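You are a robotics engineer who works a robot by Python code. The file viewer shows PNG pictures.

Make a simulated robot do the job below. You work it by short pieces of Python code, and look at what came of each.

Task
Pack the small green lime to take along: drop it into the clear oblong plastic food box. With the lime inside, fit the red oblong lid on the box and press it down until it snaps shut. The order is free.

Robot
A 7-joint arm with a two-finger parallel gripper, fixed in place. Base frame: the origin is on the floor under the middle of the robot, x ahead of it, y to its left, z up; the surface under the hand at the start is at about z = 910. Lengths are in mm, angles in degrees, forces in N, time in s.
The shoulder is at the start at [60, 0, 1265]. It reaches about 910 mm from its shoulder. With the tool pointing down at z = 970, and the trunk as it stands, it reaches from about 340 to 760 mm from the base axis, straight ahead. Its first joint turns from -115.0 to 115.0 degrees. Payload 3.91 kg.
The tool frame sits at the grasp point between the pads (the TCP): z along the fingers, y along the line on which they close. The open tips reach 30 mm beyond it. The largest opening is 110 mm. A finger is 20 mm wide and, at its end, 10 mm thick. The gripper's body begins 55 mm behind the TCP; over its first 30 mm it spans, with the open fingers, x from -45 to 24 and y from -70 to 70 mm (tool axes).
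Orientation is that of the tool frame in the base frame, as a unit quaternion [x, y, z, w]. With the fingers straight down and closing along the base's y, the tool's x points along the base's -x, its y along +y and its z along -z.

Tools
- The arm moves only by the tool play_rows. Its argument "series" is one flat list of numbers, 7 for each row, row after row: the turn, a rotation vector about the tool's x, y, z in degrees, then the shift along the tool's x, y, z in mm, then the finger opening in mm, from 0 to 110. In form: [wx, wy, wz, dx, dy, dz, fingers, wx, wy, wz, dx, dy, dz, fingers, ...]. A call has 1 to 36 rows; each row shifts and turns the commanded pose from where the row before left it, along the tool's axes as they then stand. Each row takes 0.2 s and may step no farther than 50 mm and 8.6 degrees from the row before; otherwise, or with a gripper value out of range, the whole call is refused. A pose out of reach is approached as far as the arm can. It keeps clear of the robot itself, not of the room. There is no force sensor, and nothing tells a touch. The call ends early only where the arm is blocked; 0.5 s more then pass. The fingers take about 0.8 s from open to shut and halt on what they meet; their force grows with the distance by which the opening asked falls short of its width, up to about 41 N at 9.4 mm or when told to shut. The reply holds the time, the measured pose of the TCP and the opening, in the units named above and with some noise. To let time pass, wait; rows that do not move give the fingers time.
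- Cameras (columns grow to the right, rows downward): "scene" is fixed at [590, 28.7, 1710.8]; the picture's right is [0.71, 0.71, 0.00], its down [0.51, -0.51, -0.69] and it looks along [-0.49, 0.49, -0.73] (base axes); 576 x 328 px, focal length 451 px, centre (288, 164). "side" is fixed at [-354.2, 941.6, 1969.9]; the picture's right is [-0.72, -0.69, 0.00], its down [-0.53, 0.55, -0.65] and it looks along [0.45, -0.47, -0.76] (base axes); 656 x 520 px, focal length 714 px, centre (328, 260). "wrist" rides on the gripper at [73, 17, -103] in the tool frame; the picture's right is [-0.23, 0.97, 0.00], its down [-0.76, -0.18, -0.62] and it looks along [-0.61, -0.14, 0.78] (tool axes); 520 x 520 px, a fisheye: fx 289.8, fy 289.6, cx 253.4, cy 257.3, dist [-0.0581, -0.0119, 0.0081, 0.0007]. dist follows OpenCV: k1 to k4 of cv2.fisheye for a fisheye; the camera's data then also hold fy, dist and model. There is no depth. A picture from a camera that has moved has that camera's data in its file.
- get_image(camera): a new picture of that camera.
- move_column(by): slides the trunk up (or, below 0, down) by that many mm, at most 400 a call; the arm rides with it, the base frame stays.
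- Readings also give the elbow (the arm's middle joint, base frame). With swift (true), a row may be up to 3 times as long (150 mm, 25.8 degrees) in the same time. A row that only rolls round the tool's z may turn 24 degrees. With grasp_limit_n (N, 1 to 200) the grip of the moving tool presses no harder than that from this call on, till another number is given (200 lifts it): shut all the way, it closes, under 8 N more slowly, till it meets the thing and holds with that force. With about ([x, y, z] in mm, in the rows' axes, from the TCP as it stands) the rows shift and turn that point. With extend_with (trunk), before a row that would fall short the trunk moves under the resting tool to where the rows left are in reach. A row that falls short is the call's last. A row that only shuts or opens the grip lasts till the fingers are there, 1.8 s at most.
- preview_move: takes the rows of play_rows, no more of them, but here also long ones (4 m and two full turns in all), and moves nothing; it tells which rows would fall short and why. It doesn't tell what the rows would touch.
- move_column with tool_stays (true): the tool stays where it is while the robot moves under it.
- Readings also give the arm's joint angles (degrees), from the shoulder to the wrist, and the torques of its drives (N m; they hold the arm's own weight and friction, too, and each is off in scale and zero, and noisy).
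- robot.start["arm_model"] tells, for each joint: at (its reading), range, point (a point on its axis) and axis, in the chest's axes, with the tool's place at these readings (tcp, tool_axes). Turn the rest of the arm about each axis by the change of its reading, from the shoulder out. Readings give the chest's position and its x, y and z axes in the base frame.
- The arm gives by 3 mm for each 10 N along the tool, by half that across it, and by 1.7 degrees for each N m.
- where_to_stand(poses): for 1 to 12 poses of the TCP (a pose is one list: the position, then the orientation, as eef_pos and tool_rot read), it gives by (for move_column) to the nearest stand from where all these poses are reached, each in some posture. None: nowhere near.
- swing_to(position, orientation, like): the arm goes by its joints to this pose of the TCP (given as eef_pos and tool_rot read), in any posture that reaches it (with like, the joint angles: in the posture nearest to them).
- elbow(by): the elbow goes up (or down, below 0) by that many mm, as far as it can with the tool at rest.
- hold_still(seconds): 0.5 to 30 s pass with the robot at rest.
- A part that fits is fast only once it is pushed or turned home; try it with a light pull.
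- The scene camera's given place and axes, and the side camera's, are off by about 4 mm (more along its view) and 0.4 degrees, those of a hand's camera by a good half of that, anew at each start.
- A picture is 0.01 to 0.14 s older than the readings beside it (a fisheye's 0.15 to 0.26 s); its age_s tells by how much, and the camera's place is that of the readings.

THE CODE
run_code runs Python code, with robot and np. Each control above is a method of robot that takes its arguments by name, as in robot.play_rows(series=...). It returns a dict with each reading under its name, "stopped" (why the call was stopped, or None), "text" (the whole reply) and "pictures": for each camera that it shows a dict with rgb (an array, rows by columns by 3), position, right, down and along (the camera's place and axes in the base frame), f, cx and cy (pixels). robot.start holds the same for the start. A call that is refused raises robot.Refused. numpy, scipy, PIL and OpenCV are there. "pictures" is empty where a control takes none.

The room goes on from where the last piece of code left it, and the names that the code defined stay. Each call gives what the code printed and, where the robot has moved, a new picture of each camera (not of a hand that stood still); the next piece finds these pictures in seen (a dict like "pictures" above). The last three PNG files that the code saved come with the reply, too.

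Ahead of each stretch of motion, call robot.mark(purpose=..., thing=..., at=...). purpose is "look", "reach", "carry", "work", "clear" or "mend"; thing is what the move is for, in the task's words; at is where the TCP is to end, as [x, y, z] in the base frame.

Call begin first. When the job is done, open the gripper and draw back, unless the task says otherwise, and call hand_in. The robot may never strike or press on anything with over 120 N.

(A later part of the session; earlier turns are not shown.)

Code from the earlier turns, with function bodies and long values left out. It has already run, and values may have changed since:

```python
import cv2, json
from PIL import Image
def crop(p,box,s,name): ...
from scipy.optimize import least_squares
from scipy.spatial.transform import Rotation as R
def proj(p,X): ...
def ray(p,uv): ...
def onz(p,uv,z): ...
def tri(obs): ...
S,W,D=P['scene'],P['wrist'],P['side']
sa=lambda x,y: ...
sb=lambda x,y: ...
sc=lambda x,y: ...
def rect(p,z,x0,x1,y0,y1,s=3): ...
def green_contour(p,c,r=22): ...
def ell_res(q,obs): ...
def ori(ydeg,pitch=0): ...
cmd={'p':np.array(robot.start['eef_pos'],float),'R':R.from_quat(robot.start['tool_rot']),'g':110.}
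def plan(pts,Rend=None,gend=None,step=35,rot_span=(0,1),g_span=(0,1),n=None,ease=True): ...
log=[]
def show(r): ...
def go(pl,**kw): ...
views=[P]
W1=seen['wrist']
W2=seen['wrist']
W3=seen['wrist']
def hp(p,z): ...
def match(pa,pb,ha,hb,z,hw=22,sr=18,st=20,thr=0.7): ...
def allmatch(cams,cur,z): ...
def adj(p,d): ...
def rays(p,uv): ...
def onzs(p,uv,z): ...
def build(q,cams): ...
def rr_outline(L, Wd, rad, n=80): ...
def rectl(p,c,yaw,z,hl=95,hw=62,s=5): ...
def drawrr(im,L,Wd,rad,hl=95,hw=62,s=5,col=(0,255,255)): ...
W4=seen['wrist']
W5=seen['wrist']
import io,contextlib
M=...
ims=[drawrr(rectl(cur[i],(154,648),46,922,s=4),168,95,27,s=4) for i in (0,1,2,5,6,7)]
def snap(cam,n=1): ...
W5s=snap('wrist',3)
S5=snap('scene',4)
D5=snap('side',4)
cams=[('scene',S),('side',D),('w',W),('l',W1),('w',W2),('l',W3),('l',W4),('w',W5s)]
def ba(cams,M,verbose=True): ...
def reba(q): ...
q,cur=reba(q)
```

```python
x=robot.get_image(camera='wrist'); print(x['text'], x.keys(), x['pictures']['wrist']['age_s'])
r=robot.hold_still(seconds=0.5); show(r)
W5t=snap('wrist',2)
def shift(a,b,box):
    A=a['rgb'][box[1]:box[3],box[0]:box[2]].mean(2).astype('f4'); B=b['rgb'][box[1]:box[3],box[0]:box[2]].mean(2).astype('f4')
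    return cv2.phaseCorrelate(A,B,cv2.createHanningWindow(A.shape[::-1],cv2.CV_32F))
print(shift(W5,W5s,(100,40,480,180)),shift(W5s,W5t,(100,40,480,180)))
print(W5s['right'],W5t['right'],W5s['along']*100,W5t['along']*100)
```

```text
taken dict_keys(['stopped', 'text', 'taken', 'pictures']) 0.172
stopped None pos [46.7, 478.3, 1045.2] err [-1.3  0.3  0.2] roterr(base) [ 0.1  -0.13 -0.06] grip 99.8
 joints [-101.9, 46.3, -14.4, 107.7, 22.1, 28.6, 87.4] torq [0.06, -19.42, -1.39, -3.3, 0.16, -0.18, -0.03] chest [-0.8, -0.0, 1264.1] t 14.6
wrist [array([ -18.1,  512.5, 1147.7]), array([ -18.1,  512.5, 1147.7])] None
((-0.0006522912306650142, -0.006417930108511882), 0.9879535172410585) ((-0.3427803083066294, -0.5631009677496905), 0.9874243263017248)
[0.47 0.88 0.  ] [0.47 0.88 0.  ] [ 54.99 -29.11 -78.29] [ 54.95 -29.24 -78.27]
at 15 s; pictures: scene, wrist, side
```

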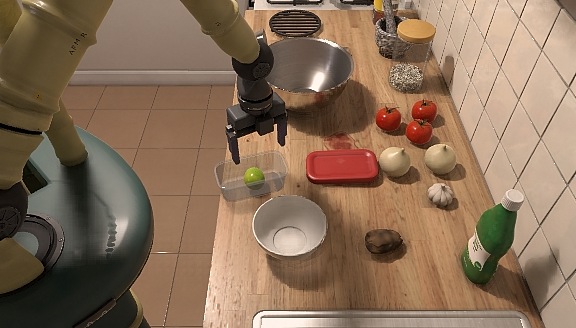

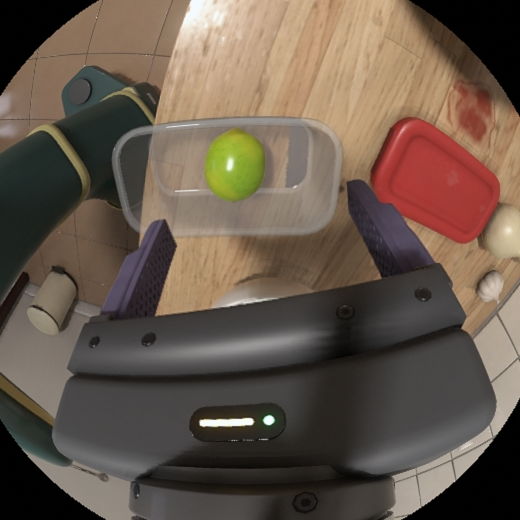

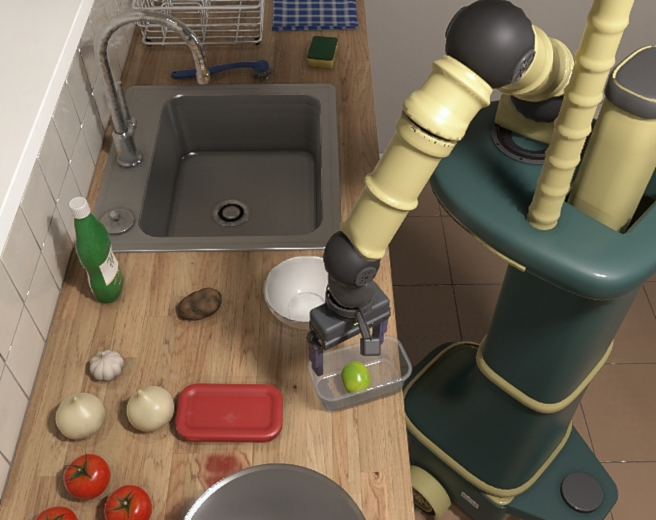

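```python
cams[7]=('w',W5t); q[-6:]=0
q,cur=reba(q)
from scipy.ndimage import map_coordinates
def lidT(v):
    return np.array(v[:3]),R.from_euler('ZYX',v[3:6],degrees=True)
def rectp(p,v,dz=0,hl=100,hw=62,s=4):
    c,Rm=lidT(v)
    xs=np.arange(-hl,hl,1/s); ys=np.arange(hw,-hw,-1/s); X,Y=np.meshgrid(xs,ys)
    uv=proj(p,c+Rm.apply(np.c_[X.ravel(),Y.ravel(),np.full(X.size,dz)]))
    return cv2.remap(p['rgb'],uv[:,0].reshape(X.shape).astype('f4'),uv[:,1].reshape(X.shape).astype('f4'),cv2.INTER_CUBIC)
def groove_pts(p,v,L,Wd,rad,rng=3.5):
    c,Rm=lidT(v); pts,nr=rr_outline(L,Wd,rad); ts=np.arange(-rng,rng+.01,0.1); out=[]
    red=p['rgb'][...,0].astype(float); gr=p['rgb'][...,1].astype(float)
    for k,(a,n) in enumerate(zip(pts,nr)):
        tg=np.array([-n[1],n[0]]); pr=0; ok=True
        for o in (-1.5,-.75,0,.75,1.5):
            XY=a+ts[:,None]*n+o*tg; uv=proj(p,c+Rm.apply(np.c_[XY,np.zeros(len(ts))]))
            rv=map_coordinates(red,uv[:,::-1].T,order=3); gv=map_coordinates(gr,uv[:,::-1].T,order=1)
            if (gv>0.6*rv).any() or rv.min()<60: ok=False
            pr=pr+rv/5
        i=pr.argmin()
        if ok and 5<i<len(ts)-6 and min(pr[:i].max(),pr[i:].max())-pr[i]>4:
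            out.append((k,proj(p,c+Rm.apply([*(a+ts[i]*n),0]))[0]))
    return out
def rr_sd(XY,L,Wd,rad):
    d=np.abs(XY)-[L/2-rad,Wd/2-rad]
    return np.linalg.norm(np.maximum(d,0),axis=1)+np.minimum(d.max(1),0)-rad
def on_plane(p,uv,v,dz=0):
    c,Rm=lidT(v); o=Rm.inv().apply(p['position']-c); d=Rm.inv().apply(rays(p,uv))
    return (o+d*((dz-o[2])/d[:,2])[:,None])[:,:2]
v=np.array([151,649,927,45.7,-3,0,143,66,15.])
for it in range(4):
    obs=[(cur[i],np.array([x[1] for x in groove_pts(cur[i],v,*v[6:9],rng=5 if it<2 else 3)])) for i in (0,1,2,5,6,7)]
    rs=least_squares(lambda v:np.concatenate([rr_sd(on_plane(p,uv,v),*v[6:9]) for p,uv in obs if len(uv)]),v,loss='soft_l1',f_scale=0.4); v=rs.x
    print(v,[len(o[1]) for o in obs],np.std(rs.fun))
ims=[drawrr(drawrr(rectp(cur[i],v),*v[6:9],hl=100,s=4),170,97,28,hl=100,s=4) for i in (0,1,2,5,6,7)]
Image.fromarray(np.vstack([np.hstack(ims[:2]),np.hstack(ims[2:4]),np.hstack(ims[4:])])).save('b.png')
```

```text
scene [-1.06  1.73  5.22  0.4  -0.04  0.04] side [ 1.27  2.8   5.66 -0.27 -0.03 -0.12]
wrist [-2.01  0.07 -4.56  0.05  0.12 -0.04] [0.84 1.07 1.37 0.05 0.06 0.08]
z 909.6528808194499 1.5831165629329624
[[-0.29  0.32  0.17 -0.06  0.02 -0.01]
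 [ 0.27  0.27  0.5   0.12  0.07  0.02]
 [-0.08  0.12 -0.24  0.03 -0.   -0.  ]
 [ 1.07  1.08  1.67 -0.12  0.06  0.  ]
 [ 0.37  3.41 -2.82 -0.   -0.07 -0.06]
 [ 0.25 -0.49 -0.01  0.04 -0.    0.  ]]
rms 0.3789144560330398
[150.02 645.15 928.16  45.1   -3.32   0.02 137.74  65.53  13.91] [47, 40, 57, 57, 34, 57] 0.4008319401568691
[149.76 644.77 928.34  44.99  -3.58   0.33 136.74  65.39  13.68] [54, 69, 61, 72, 35, 71] 0.412046883948364
[149.76 644.74 928.35  45.01  -3.61   0.24 136.66  65.53  13.78] [46, 51, 61, 65, 35, 62] 0.3158278520364575
[149.74 644.73 928.35  45.02  -3.62   0.23 136.61  65.53  13.76] [45, 51, 62, 65, 35, 62] 0.3081518012191731
at 15 s; pictures: b.png
```

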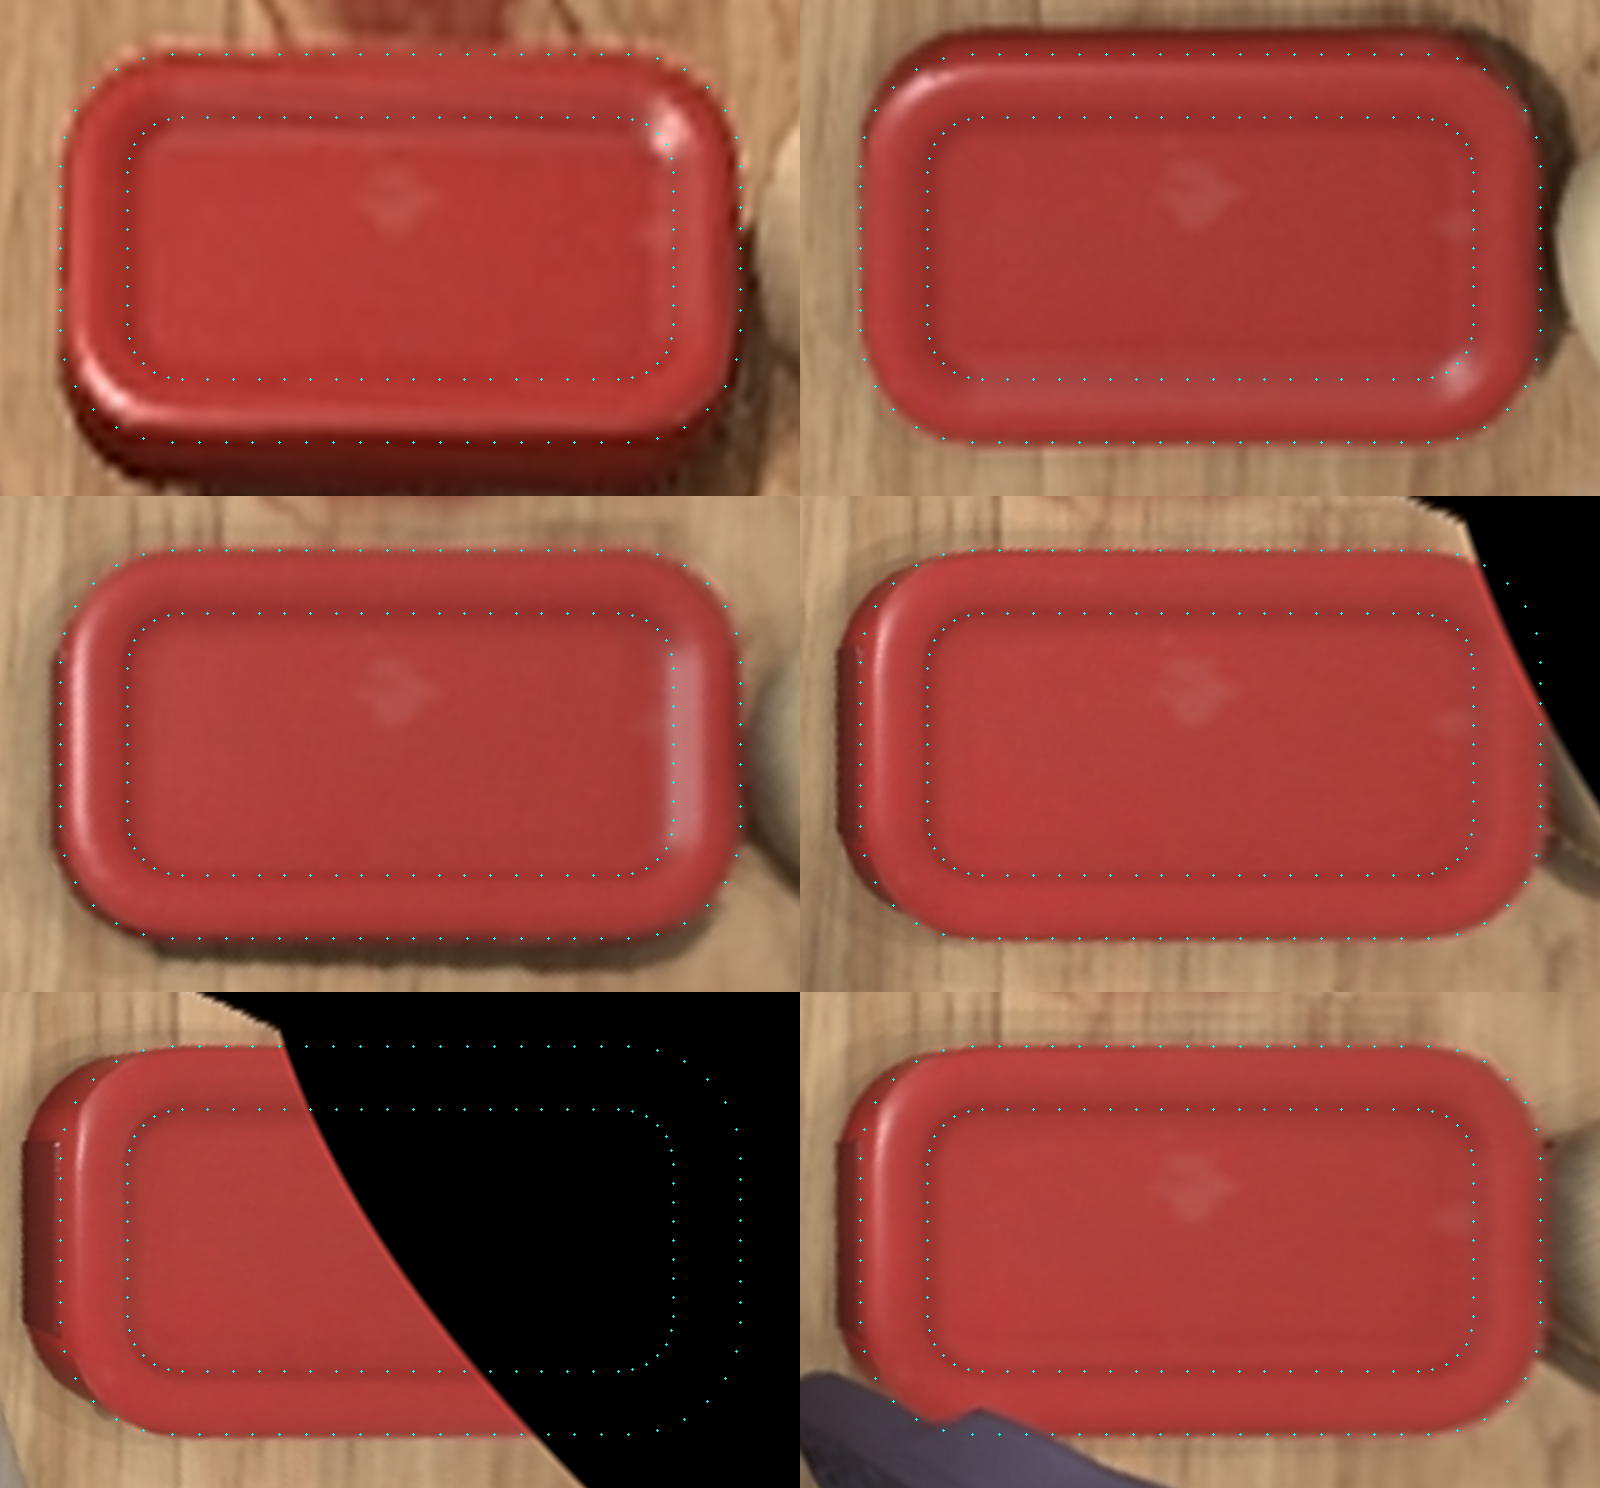

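```python
v0=v.copy()
for z in (1000,1020,1040):
    print(z,onz(cur[0],(305,89),z).round(),onz(cur[1],(275,465),z).round())
c,Rm=lidT(v0); nrm=Rm.apply([0,0,1])
Rg=ori(135.0,-3.6); print(nrm,Rg.as_matrix()[:,2])
zg=Rg.as_matrix()[:,2]
gp=c-zg*15.5   # tips 14.5 below groove plane
pre=gp-zg*45
print(gp,pre)
pl=plan([[100,560,1040],pre],Rg,110,step=30,rot_span=(0,0.92),g_span=(0,0.4))
print(pl['N'],pl['path'].round())
print(robot.preview_move(series=pl['series']+[0,0,0,0,0,45,110])['text'])
```

```text
1000 [ -50.  727. 1000.] [   2.  677. 1000.]
1020 [ -32.  707. 1020.] [  -5.  683. 1020.]
1040 [ -14.  687. 1040.] [ -13.  688. 1040.]
[-0.04 -0.05  1.  ] [ 0.04  0.04 -1.  ]
[149.05 644.04 943.82] [147.05 642.04 988.73]
10 [[  55.  489. 1045.]
 [  65.  504. 1044.]
 [  77.  523. 1043.]
 [  90.  543. 1042.]
 [ 102.  564. 1039.]
 [ 115.  585. 1033.]
 [ 126.  603. 1022.]
 [ 135.  620. 1009.]
 [ 142.  633.  997.]
 [ 147.  642.  989.]]
every row is in reach
at 15 s; pictures: scene, wrist, side
```

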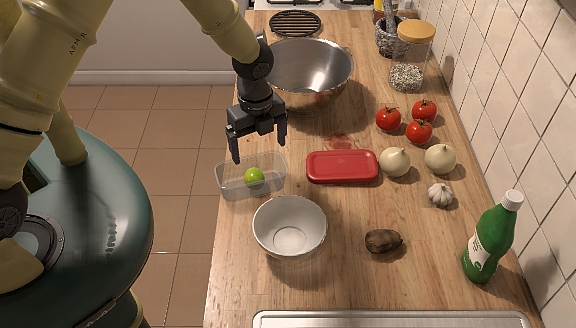

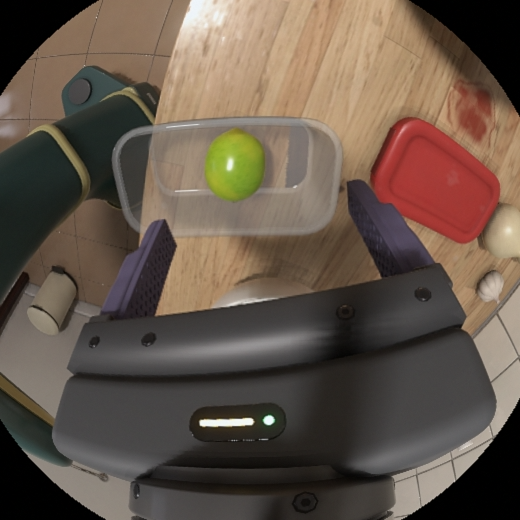

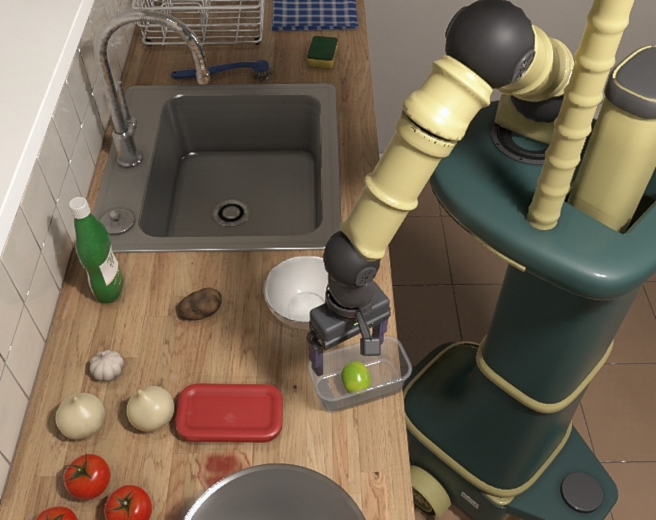

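```python
robot.mark(purpose='reach',thing='red oblong lid',at=gp.round(1).tolist())
r=go(pl)
r=robot.hold_still(seconds=0.5); show(r)
W6=snap('wrist',2)
cams.append(('w',W6)); q,cur=reba(q)
v=v0.copy()
for it in range(3):
    obs=[(cur[i],np.array([x[1] for x in groove_pts(cur[i],v,*v[6:9],rng=5 if it<1 else 3)])) for i in (0,1,2,5,6,7,8)]
    rs=least_squares(lambda v:np.concatenate([rr_sd(on_plane(p,uv,v),*v[6:9]) for p,uv in obs if len(uv)]),v,loss='soft_l1',f_scale=0.4); v=rs.x
    print(v,[len(o[1]) for o in obs],np.std(rs.fun))
Image.fromarray(drawrr(drawrr(rectp(cur[8],v,s=6),*v[6:9],hl=100,s=6),169,97.5,28,hl=100,s=6)).save('a.png')
```

```text
stopped None pos [145.5, 643.2, 987.0] err [-1.6  1.2 -1.7] roterr(base) [ 0.25 -0.02  0.08] grip 109.6
 joints [-84.1, 69.2, -2.1, 61.5, -0.4, 46.3, 38.6] torq [-0.3, -26.11, -0.4, -5.56, 0.21, -0.32, 0.0] chest [-0.6, 0.2, 1264.1] t 16.9
stopped None pos [145.3, 642.7, 987.1] err [-1.8  0.7 -1.6] roterr(base) [ 0.25 -0.02  0.08] grip 109.6
 joints [-84.1, 69.1, -2.2, 61.7, -0.4, 46.1, 38.7] torq [-0.2, -26.18, -0.1, -5.37, 0.14, -0.27, -0.06] chest [-0.8, -0.0, 1264.1] t 17.4
wrist [array([  77.4,  597.3, 1085.3]), array([  77.4,  597.3, 1085.3])] None
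scene [-1.16  2.24  5.41  0.42 -0.04  0.05] side [ 1.25  2.76  6.36 -0.27 -0.02 -0.11]
wrist [-2.1   0.3  -4.35  0.06  0.14 -0.01] [0.39 1.   1.24 0.04 0.05 0.06]
z 909.7872228887449 1.5602783609501967
[[-0.33  0.31  0.18 -0.06 -0.01 -0.03]
 [ 0.29  0.38  0.47  0.13  0.04  0.01]
 [-0.1   0.2  -0.37  0.01 -0.01 -0.01]
 [ 1.19  1.13  1.63 -0.13  0.03 -0.02]
 [ 0.51  3.45 -2.93 -0.02 -0.1  -0.08]
 [ 0.25 -0.49 -0.    0.04 -0.01 -0.01]
 [ 0.05 -0.07  0.12  0.02  0.05  0.05]]
rms 0.3700691371866891
[149.94 644.48 928.47  44.97  -3.53   0.33 136.78  65.3   13.68] [54, 69, 62, 73, 35, 74, 56] 0.3940220028451354
[149.93 644.45 928.44  45.    -3.52   0.27 136.69  65.41  13.73] [46, 51, 61, 64, 35, 62, 56] 0.30946244966115655
[149.91 644.42 928.42  45.    -3.51   0.31 136.62  65.43  13.69] [45, 51, 62, 63, 35, 63, 56] 0.3014347185976731
at 17 s; pictures: scene, wrist, side, a.png
```

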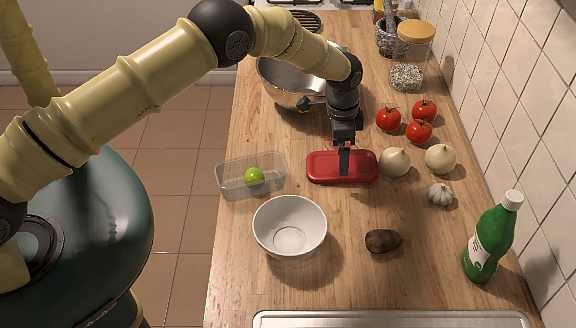

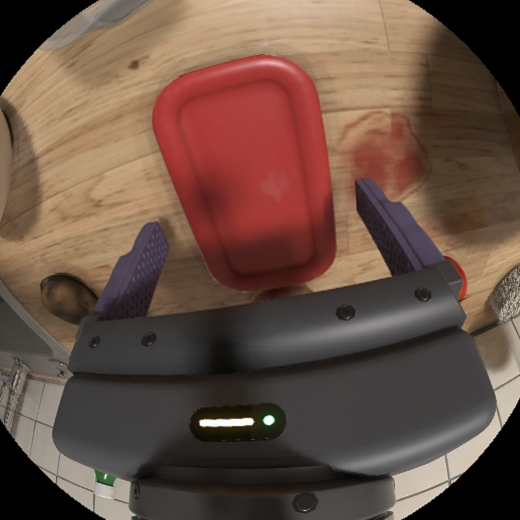

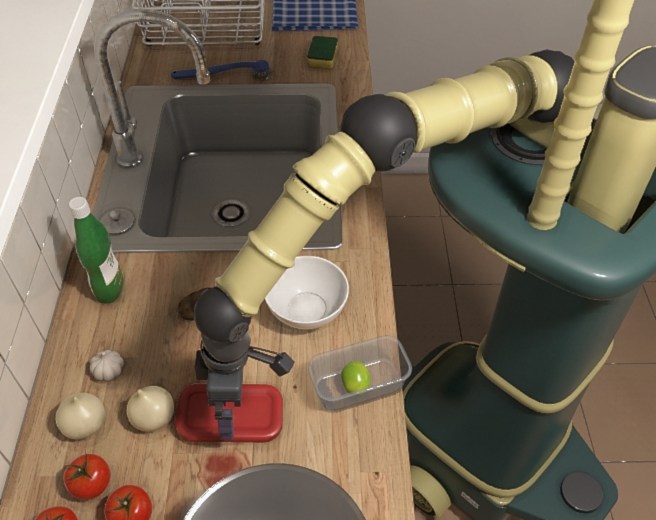

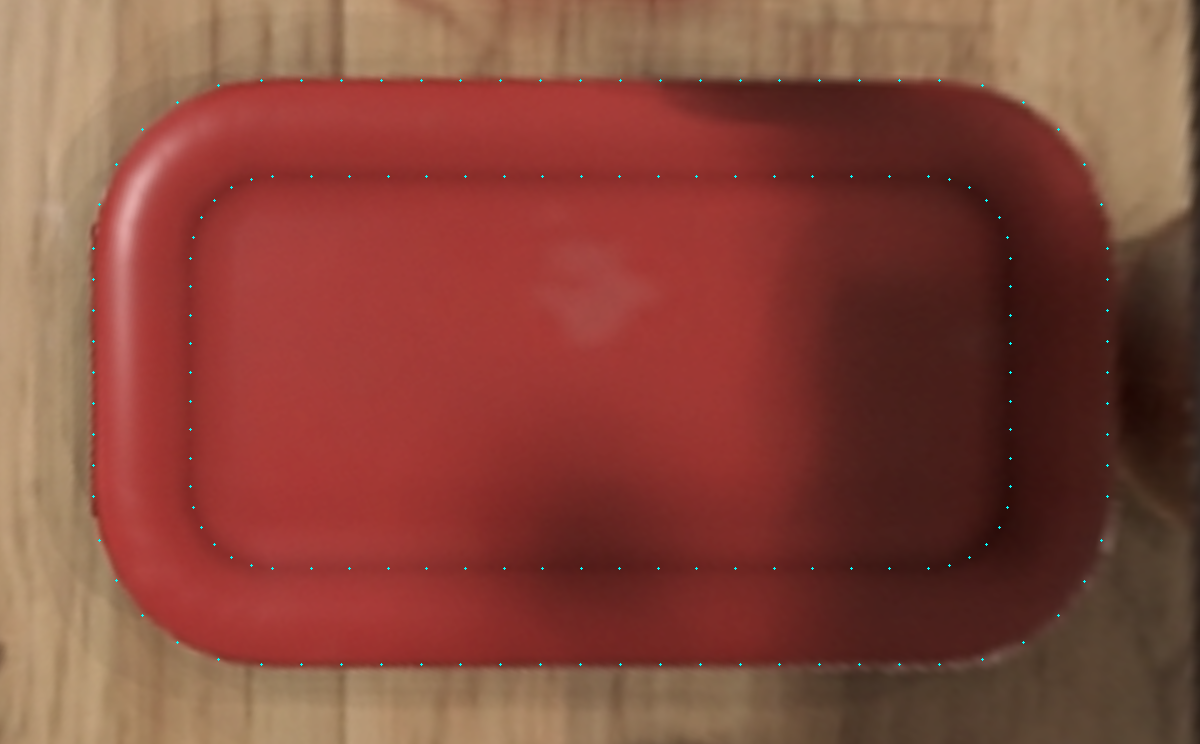

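```python
v0=v.copy(); c,Rm=lidT(v0)
def rebase(*rs):
    cmd['p']=np.mean([x['eef_pos'] for x in rs],0); cmd['R']=R.from_quat([x['tool_rot'] for x in rs]).mean()
rebase(r,log[-1])
Rg=ori(135.0,-3.5); zg=Rg.as_matrix()[:,2]
gp=c-zg*15.2
robot.mark(purpose='reach',thing='red oblong lid',at=gp.round(1).tolist())
pl=plan([gp-zg*22,gp],Rg,110,step=15,rot_span=(0,0.6))
r=go(pl)
```

```text
stopped None pos [149.8, 643.0, 946.0] err [ 0.5 -0.8  2.4] roterr(base) [-0.02  0.14 -0.07] grip 109.6
 joints [-83.4, 74.3, -1.8, 58.2, -0.3, 44.9, 38.3] torq [0.33, -26.4, 0.16, -5.15, 0.09, -0.32, -0.14] chest [-0.7, 0.1, 1264.1] t 18.4
at 18 s; pictures: scene, wrist, side
```

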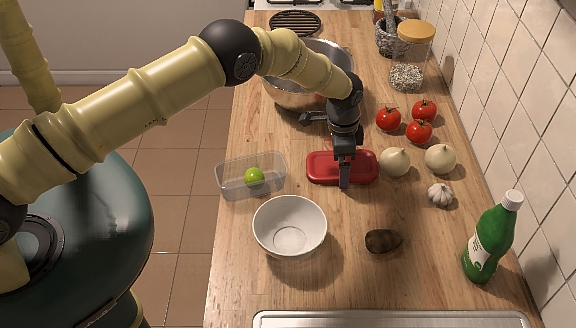

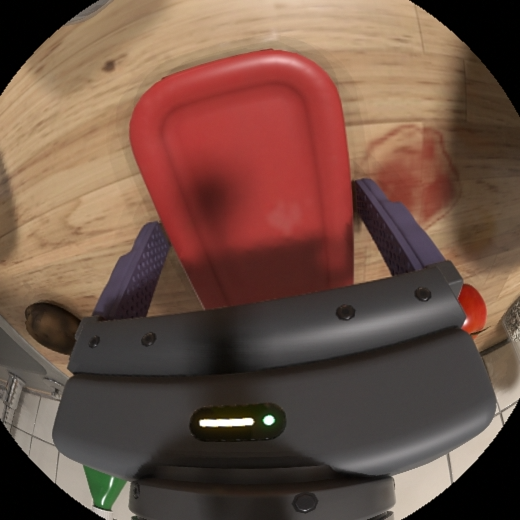

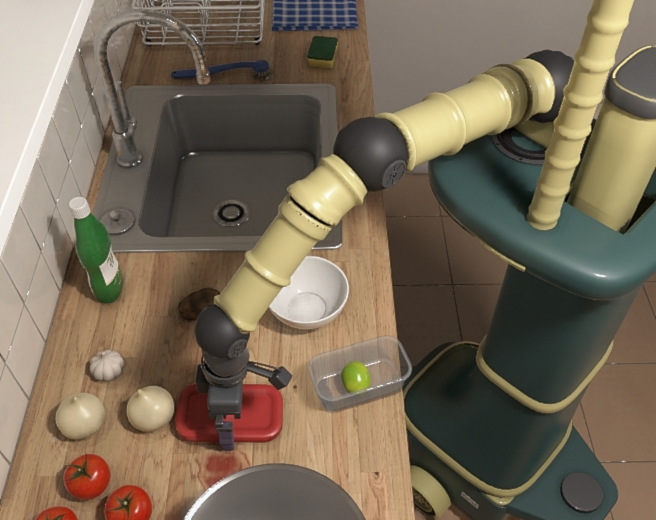

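```python
r=robot.play_rows(series=[0,0,0,0,0,0,0],grasp_limit_n=28); cmd['g']=0; show(r)
W7=snap('wrist',2)
w7=adj(W7,q[12:18])
def fit_lid(ps,v,free=(0,1,2,3,4,5),dims=(136.62,65.43,13.69)):
    v=np.array(v[:6],float); free=list(free)
    for it in range(3):
        obs=[(p,np.array([x[1] for x in groove_pts(p,v,*dims,rng=5 if it<1 else 3)])) for p in ps]
        def f(x):
            u=v.copy(); u[free]=x
            return np.concatenate([rr_sd(on_plane(p,uv,u),*dims) for p,uv in obs if len(uv)])
        rs=least_squares(f,v[free],loss='soft_l1',f_scale=0.3); v[free]=rs.x
    print('lid',v,[len(o[1]) for o in obs],np.std(rs.fun)); return v
v7=fit_lid([w7],v0)
def inhand(v,r):
    c,Rm=lidT(v); Rt=R.from_quat(r['tool_rot']); 
    Rrel=Rt.inv()*Rm; prel=Rt.inv().apply(c-r['eef_pos'])
    print('in hand',prel,(Rrel*R.from_euler('y',180,degrees=True).inv()).as_rotvec(degrees=True)); return prel,Rrel
inhand(v7,r); inhand(v0,r)
Image.fromarray(drawrr(drawrr(rectp(w7,v7,s=6),*v0[6:9],hl=100,s=6),169,97.5,28,hl=100,s=6)).save('a.png')
```

```text
stopped None pos [149.5, 643.1, 946.0] err [ 0.2 -0.7  2.4] roterr(base) [-0.12  0.1  -0.08] grip 97.0
 joints [-83.5, 74.4, -1.9, 58.0, -0.4, 45.0, 38.3] torq [0.21, -25.61, -0.06, -5.35, 0.11, -0.32, -0.09] chest [-0.8, -0.1, 1264.1] t 19.7
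wrist [array([  81.6,  599.5, 1044. ]), array([  81.6,  599.5, 1044. ])] None
lid [150.47 643.69 927.96  44.85  -3.17  -0.09] [43] 0.06618891621161635
in hand [-0.05 -0.26 18.07] [0.07 0.17 0.07]
in hand [-0.2   0.65 17.62] [-0.33 -0.17 -0.07]
at 20 s; pictures: scene, wrist, side, a.png
```

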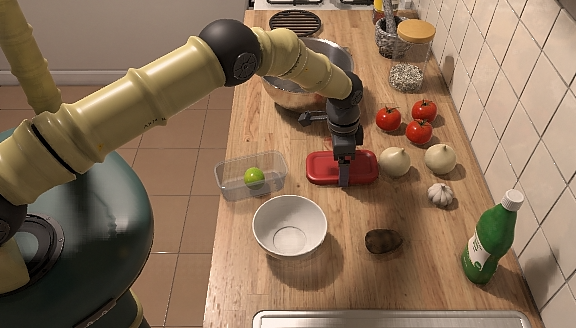

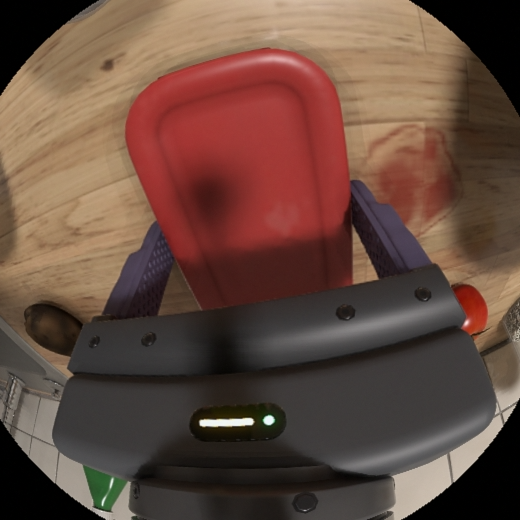

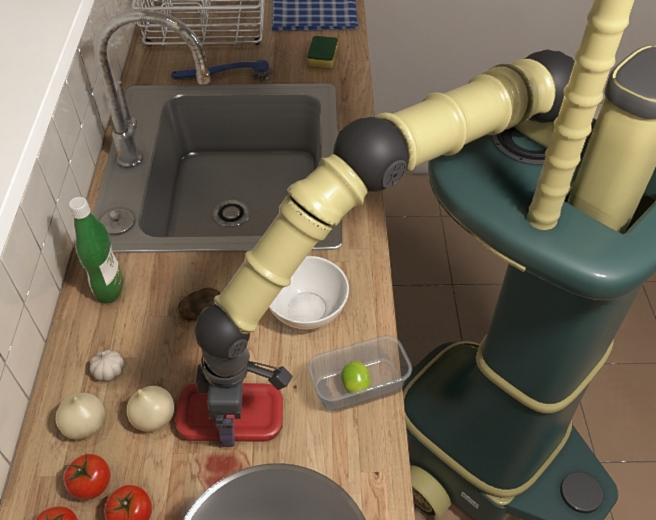

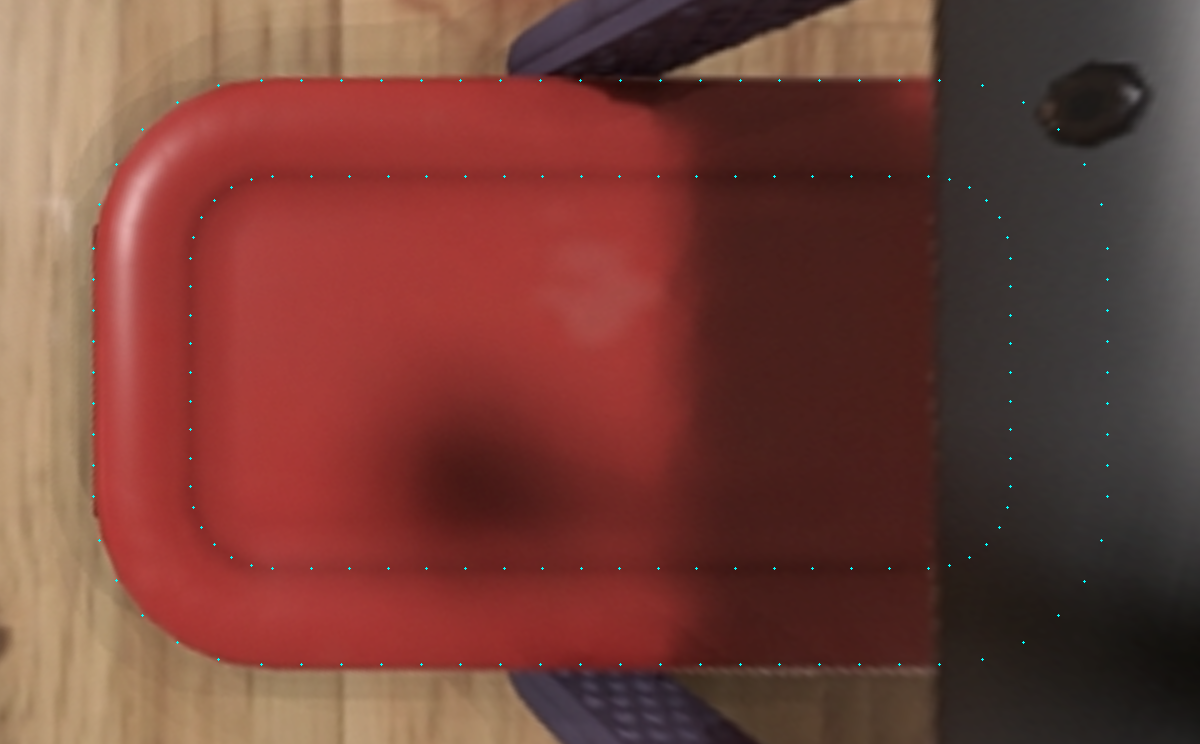

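```python
r7=r
def rim_pts(p,b,rng=2.5):
    v=[*b[:4],0,0]; c,Rm=lidT(v); pts,nr=rr_outline(*b[4:7]); ts=np.arange(-rng,rng+.01,0.1); out=[]
    im=p['rgb'].astype(float)
    for k,(a,n) in enumerate(zip(pts,nr)):
        tg=np.array([-n[1],n[0]]); pr=0
        for o in (-1.5,-.75,0,.75,1.5):
            XY=a+ts[:,None]*n+o*tg; uv=proj(p,c+Rm.apply(np.c_[XY,np.zeros(len(ts))]))
            pr=pr+np.array([map_coordinates(im[...,j],uv[:,::-1].T,order=3) for j in range(3)]).T/5
        inner=pr[:8].mean(0); outer=pr[-8:].mean(0)
        if inner[2]>inner[0]+5 or inner[1]>inner[0]+3 or inner.max()>235 or outer[2]>outer[0]+12 or outer[1]>outer[0]+14: continue
        dlt=outer-inner
        if np.linalg.norm(dlt)<18: continue
        s=(pr-inner)@dlt/(dlt@dlt); g=np.convolve(np.gradient(s),np.ones(5)/5,'same'); i=g.argmax()
        if 4<i<len(ts)-5: out.append(proj(p,c+Rm.apply([*(a+ts[i]*n),0]))[0])
    return np.array(out)
b=np.array([38.5,459,969,62.3,162,89.5,25])
ids=(2,5,6,7)
for it in range(3):
    obs=[(cur[i],rim_pts(cur[i],b,3 if it==0 else 2.2)) for i in ids]
    rs=least_squares(lambda b:np.concatenate([rr_sd(on_plane(p,uv,[*b[:4],0,0]),*b[4:7]) for p,uv in obs]),b,loss='cauchy',f_scale=0.4); b=rs.x
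    print(b,[len(o[1]) for o in obs],np.std(rs.fun))
ims=[drawrr(rectl(cur[i],b[:2],b[3],b[2],s=4),*b[4:7],s=4) for i in ids+(0,1)]
Image.fromarray(np.vstack([np.hstack(ims[:2]),np.hstack(ims[2:4]),np.hstack(ims[4:])])).save('a.png')
```

```text
[ 37.87 457.78 969.15  62.59 161.81  89.53  25.78] [67, 51, 48, 72] 0.7606247300183766
[ 37.86 457.68 969.26  62.61 161.59  89.54  26.27] [66, 54, 44, 69] 0.46629959785175046
[ 37.88 457.66 969.28  62.63 161.57  89.55  26.41] [67, 53, 44, 67] 0.4830349249630863
at 20 s; pictures: a.png
```

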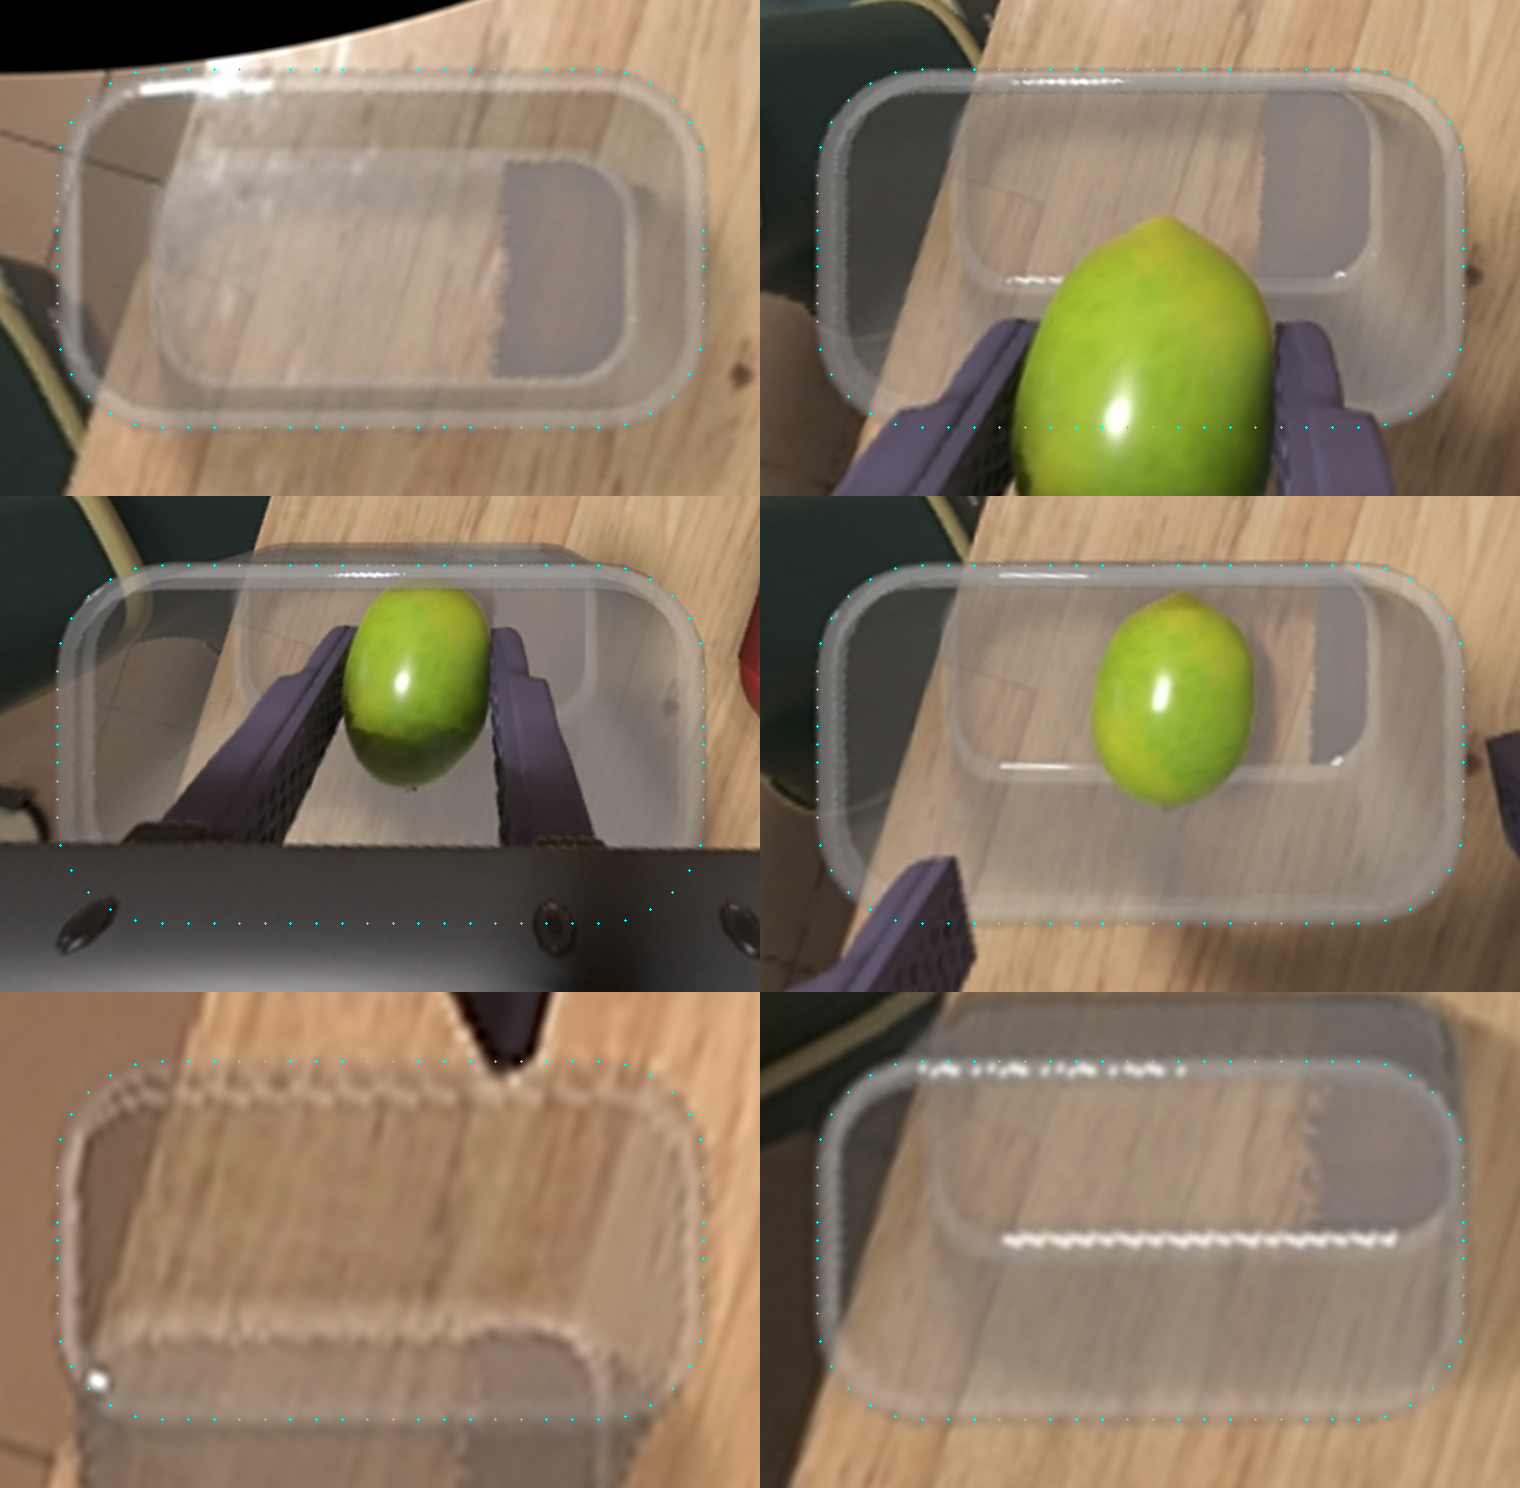

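```python
rebase(r7,log[-1])
ub=np.array([np.cos(np.radians(b[3])),np.sin(np.radians(b[3])),0]); wb=np.array([-ub[1],ub[0],0])
Rp=ori(b[3]+90,0)
bc=np.array([b[0],b[1],0])
hov=bc+ub*22+[0,0,1026]
robot.mark(purpose='carry',thing='red oblong lid',at=[round(b[0],1),round(b[1],1),990])
pl=plan([[146,639.5,985],[128,610,1035],[85,535,1043],hov],Rp,step=26,rot_span=(0.15,0.9))
print(pl['N'],pl['path'].round())
print(robot.preview_move(series=pl['series'])['text'])
r=go(pl)
r=robot.hold_still(seconds=0.5); show(r); r8=r
W8=snap('wrist',2); S8=snap('scene',3); D8=snap('side',3)
crop(S8,(200,110,400,215),7,'a.png'); crop(D8,(160,300,430,460),5,'b.png')
```

```text
10 [[ 149.  642.  962.]
 [ 146.  640.  984.]
 [ 140.  631. 1011.]
 [ 129.  612. 1034.]
 [ 116.  588. 1039.]
 [  99.  558. 1042.]
 [  82.  531. 1043.]
 [  68.  508. 1039.]
 [  56.  490. 1032.]
 [  48.  477. 1026.]]
every row is in reach
stopped None pos [48.0, 476.4, 1025.3] err [ 0.  -0.8 -0.7] roterr(base) [-0.2  -0.12  0.3 ] grip 42.5
 joints [-89.9, 47.7, 2.3, 107.6, -4.5, 25.0, 32.7] torq [0.08, -20.63, -0.1, -3.04, 0.04, -0.25, -0.05] chest [-0.6, -0.0, 1264.1] t 22.5
stopped None pos [48.2, 476.2, 1025.4] err [ 0.2 -1.  -0.6] roterr(base) [-0.2  -0.12  0.14] grip 13.8
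 joints [-89.8, 47.7, 2.4, 107.6, -4.4, 25.0, 32.7] torq [-0.36, -19.79, 0.33, -3.76, 0.09, -0.08, -0.06] chest [-0.8, -0.0, 1264.1] t 23.3
wrist [array([  -1.6,  419.3, 1128.7]), array([  -1.6,  419.3, 1128.7])] None
scene [array([ 590. ,   28.7, 1710.8]), array([ 590. ,   28.7, 1710.8]), array([ 590. ,   28.7, 1710.8])] None
side [array([-354.2,  941.6, 1969.9]), array([-354.2,  941.6, 1969.9]), array([-354.2,  941.6, 1969.9])] None
at 24 s; pictures: scene, wrist, side, a.png, b.png
```

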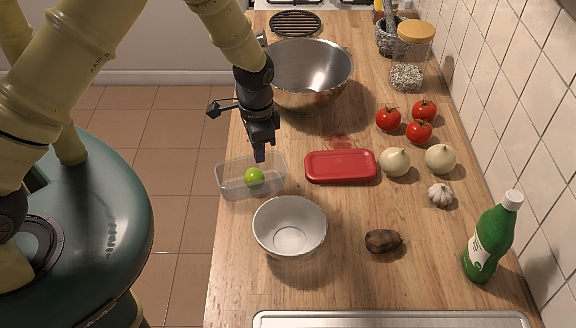

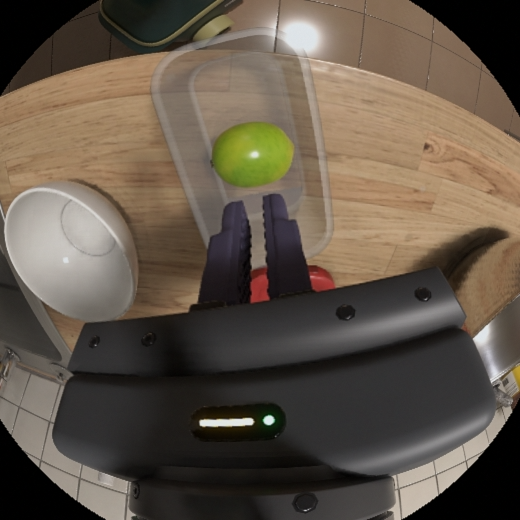

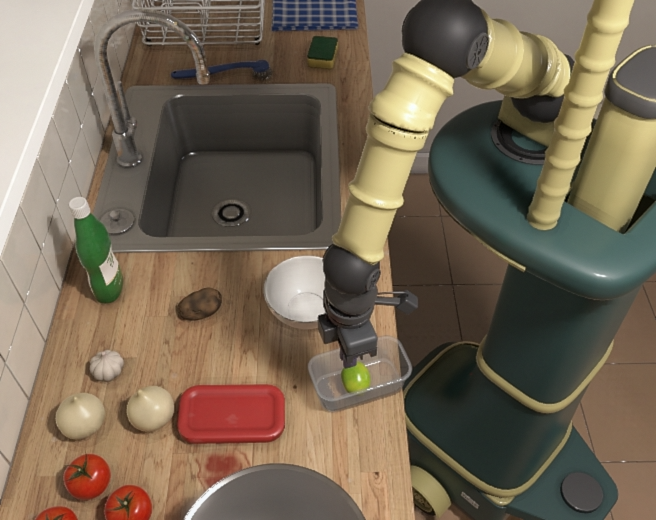

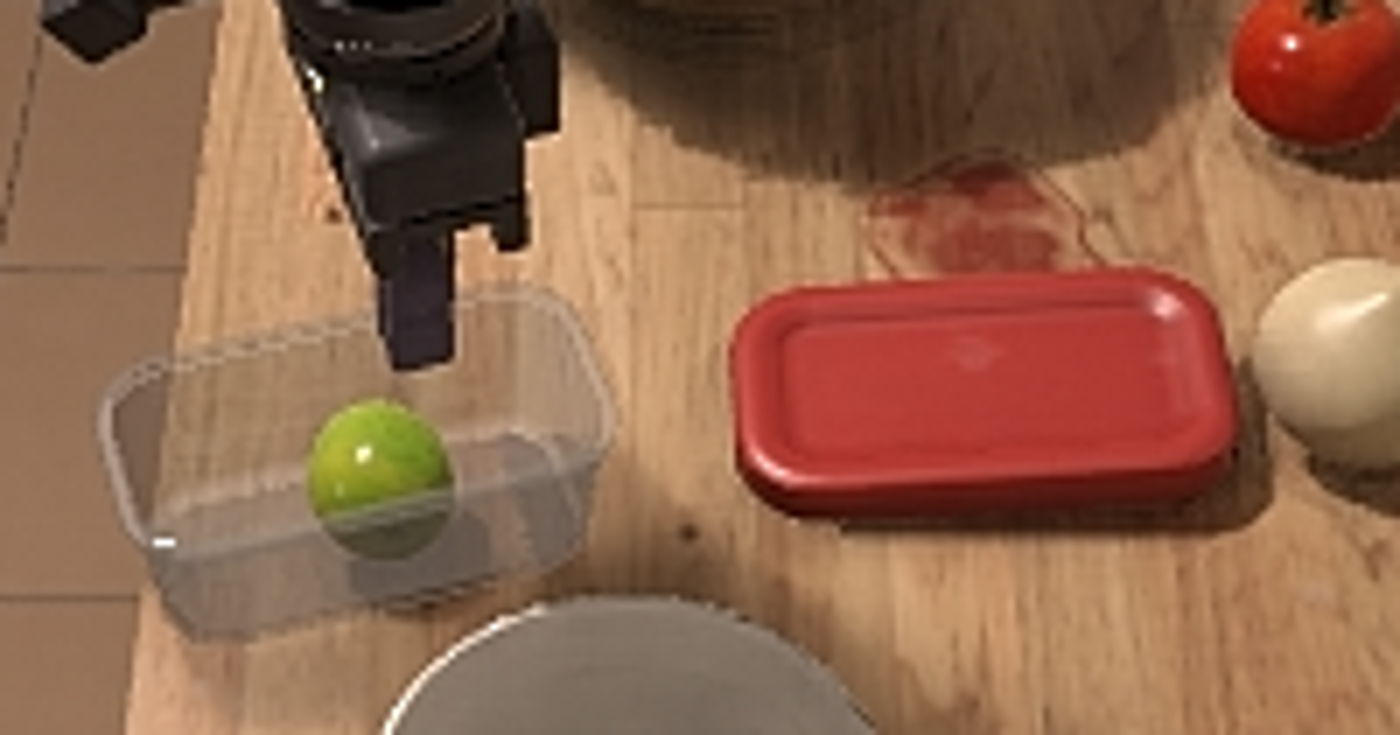

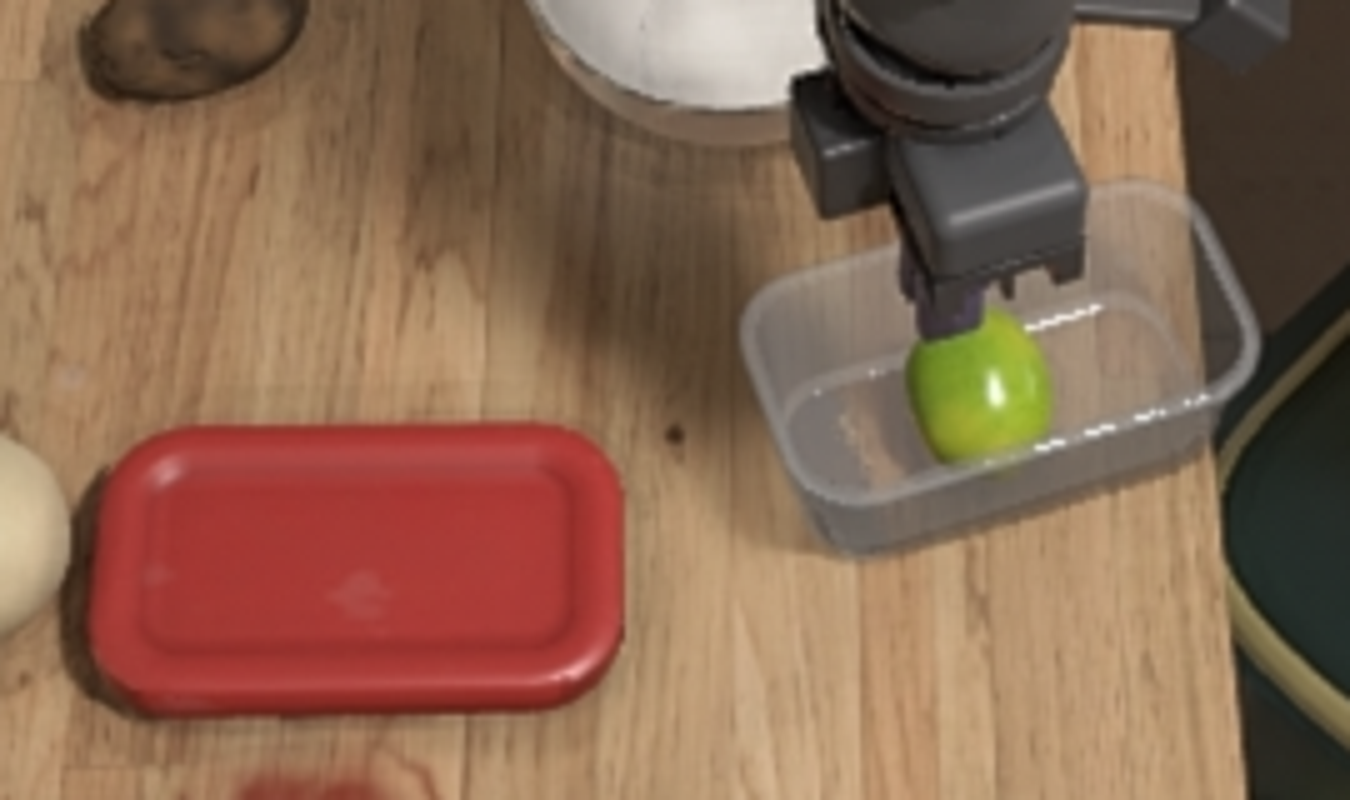

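```python
cams.append(('w',W8)); q,cur=reba(q)
s8=adj(S8,q[:6]); d8=adj(D8,q[6:12])
s5=adj(S5,q[:6]); d5=adj(D5,q[6:12])
va=fit_lid([s5,d5],v0); v8=fit_lid([s8,d8],v0+np.r_[-3,-3,np.zeros(7)])
print('change',v8-va)
bb=b.copy()
for it in range(3):
    uv=rim_pts(cur[-1],bb,3 if it==0 else 2.2)
    rs=least_squares(lambda x:rr_sd(on_plane(cur[-1],uv,[x[0],x[1],x[2],x[3],0,0]),*b[4:7]),bb[:4],loss='cauchy',f_scale=0.4); bb[:4]=rs.x
    print(bb,len(uv),np.std(rs.fun))
Image.fromarray(drawrr(rectl(cur[-1],bb[:2],bb[3],bb[2],s=6),*bb[4:7],s=6)).save('a.png')
crop(W8,(180,180,330,320),7,'b.png')
im=Image.new('RGB',(1600,800))
im.paste(Image.fromarray(W7['rgb']).crop((110,190,210,290)).resize((800,800),Image.BICUBIC),(0,0))
im.paste(Image.fromarray(W7['rgb']).crop((320,160,420,260)).resize((800,800),Image.BICUBIC),(800,0)); im.save('c.png')
```

```text
scene [-1.61  1.62  4.84  0.42 -0.03  0.07] side [ 1.63  2.59  5.94 -0.25 -0.02 -0.09]
wrist [-2.52  0.76 -5.01  0.04  0.14 -0.01] [0.31 0.93 1.18 0.04 0.05 0.06]
z 910.7558506936747 1.4811023960566607
[[-0.35  0.31  0.14 -0.04 -0.   -0.03]
 [ 0.27  0.59  0.47  0.15  0.03  0.02]
 [-0.14  0.37 -0.4   0.01 -0.01 -0.01]
 [ 1.3   1.14  1.5  -0.13  0.01 -0.01]
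 [ 0.61  3.49 -3.04 -0.01 -0.12 -0.07]
 [ 0.36 -0.51 -0.1   0.04 -0.02 -0.  ]
 [ 0.26 -0.17 -0.13  0.03  0.05  0.06]
 [-0.28 -0.04  0.41 -0.04  0.   -0.01]]
rms 0.41121640637784934
lid [150.13 644.05 929.06  44.48  -3.14   0.57] [46, 55] 0.36720422236877065
lid [146.48 642.71 929.03  46.33  -3.14   0.56] [44, 51] 0.35350755819013313
change [-3.65 -1.34 -0.03  1.86 -0.   -0.01]
[ 37.92 457.71 969.19  62.39 161.57  89.55  26.41] 60 0.6081952554832379
[ 37.97 457.72 969.17  62.34 161.57  89.55  26.41] 58 0.45378579524665635
[ 37.99 457.75 969.16  62.36 161.57  89.55  26.41] 59 0.4336191509044375
at 24 s; pictures: a.png, b.png, c.png
```

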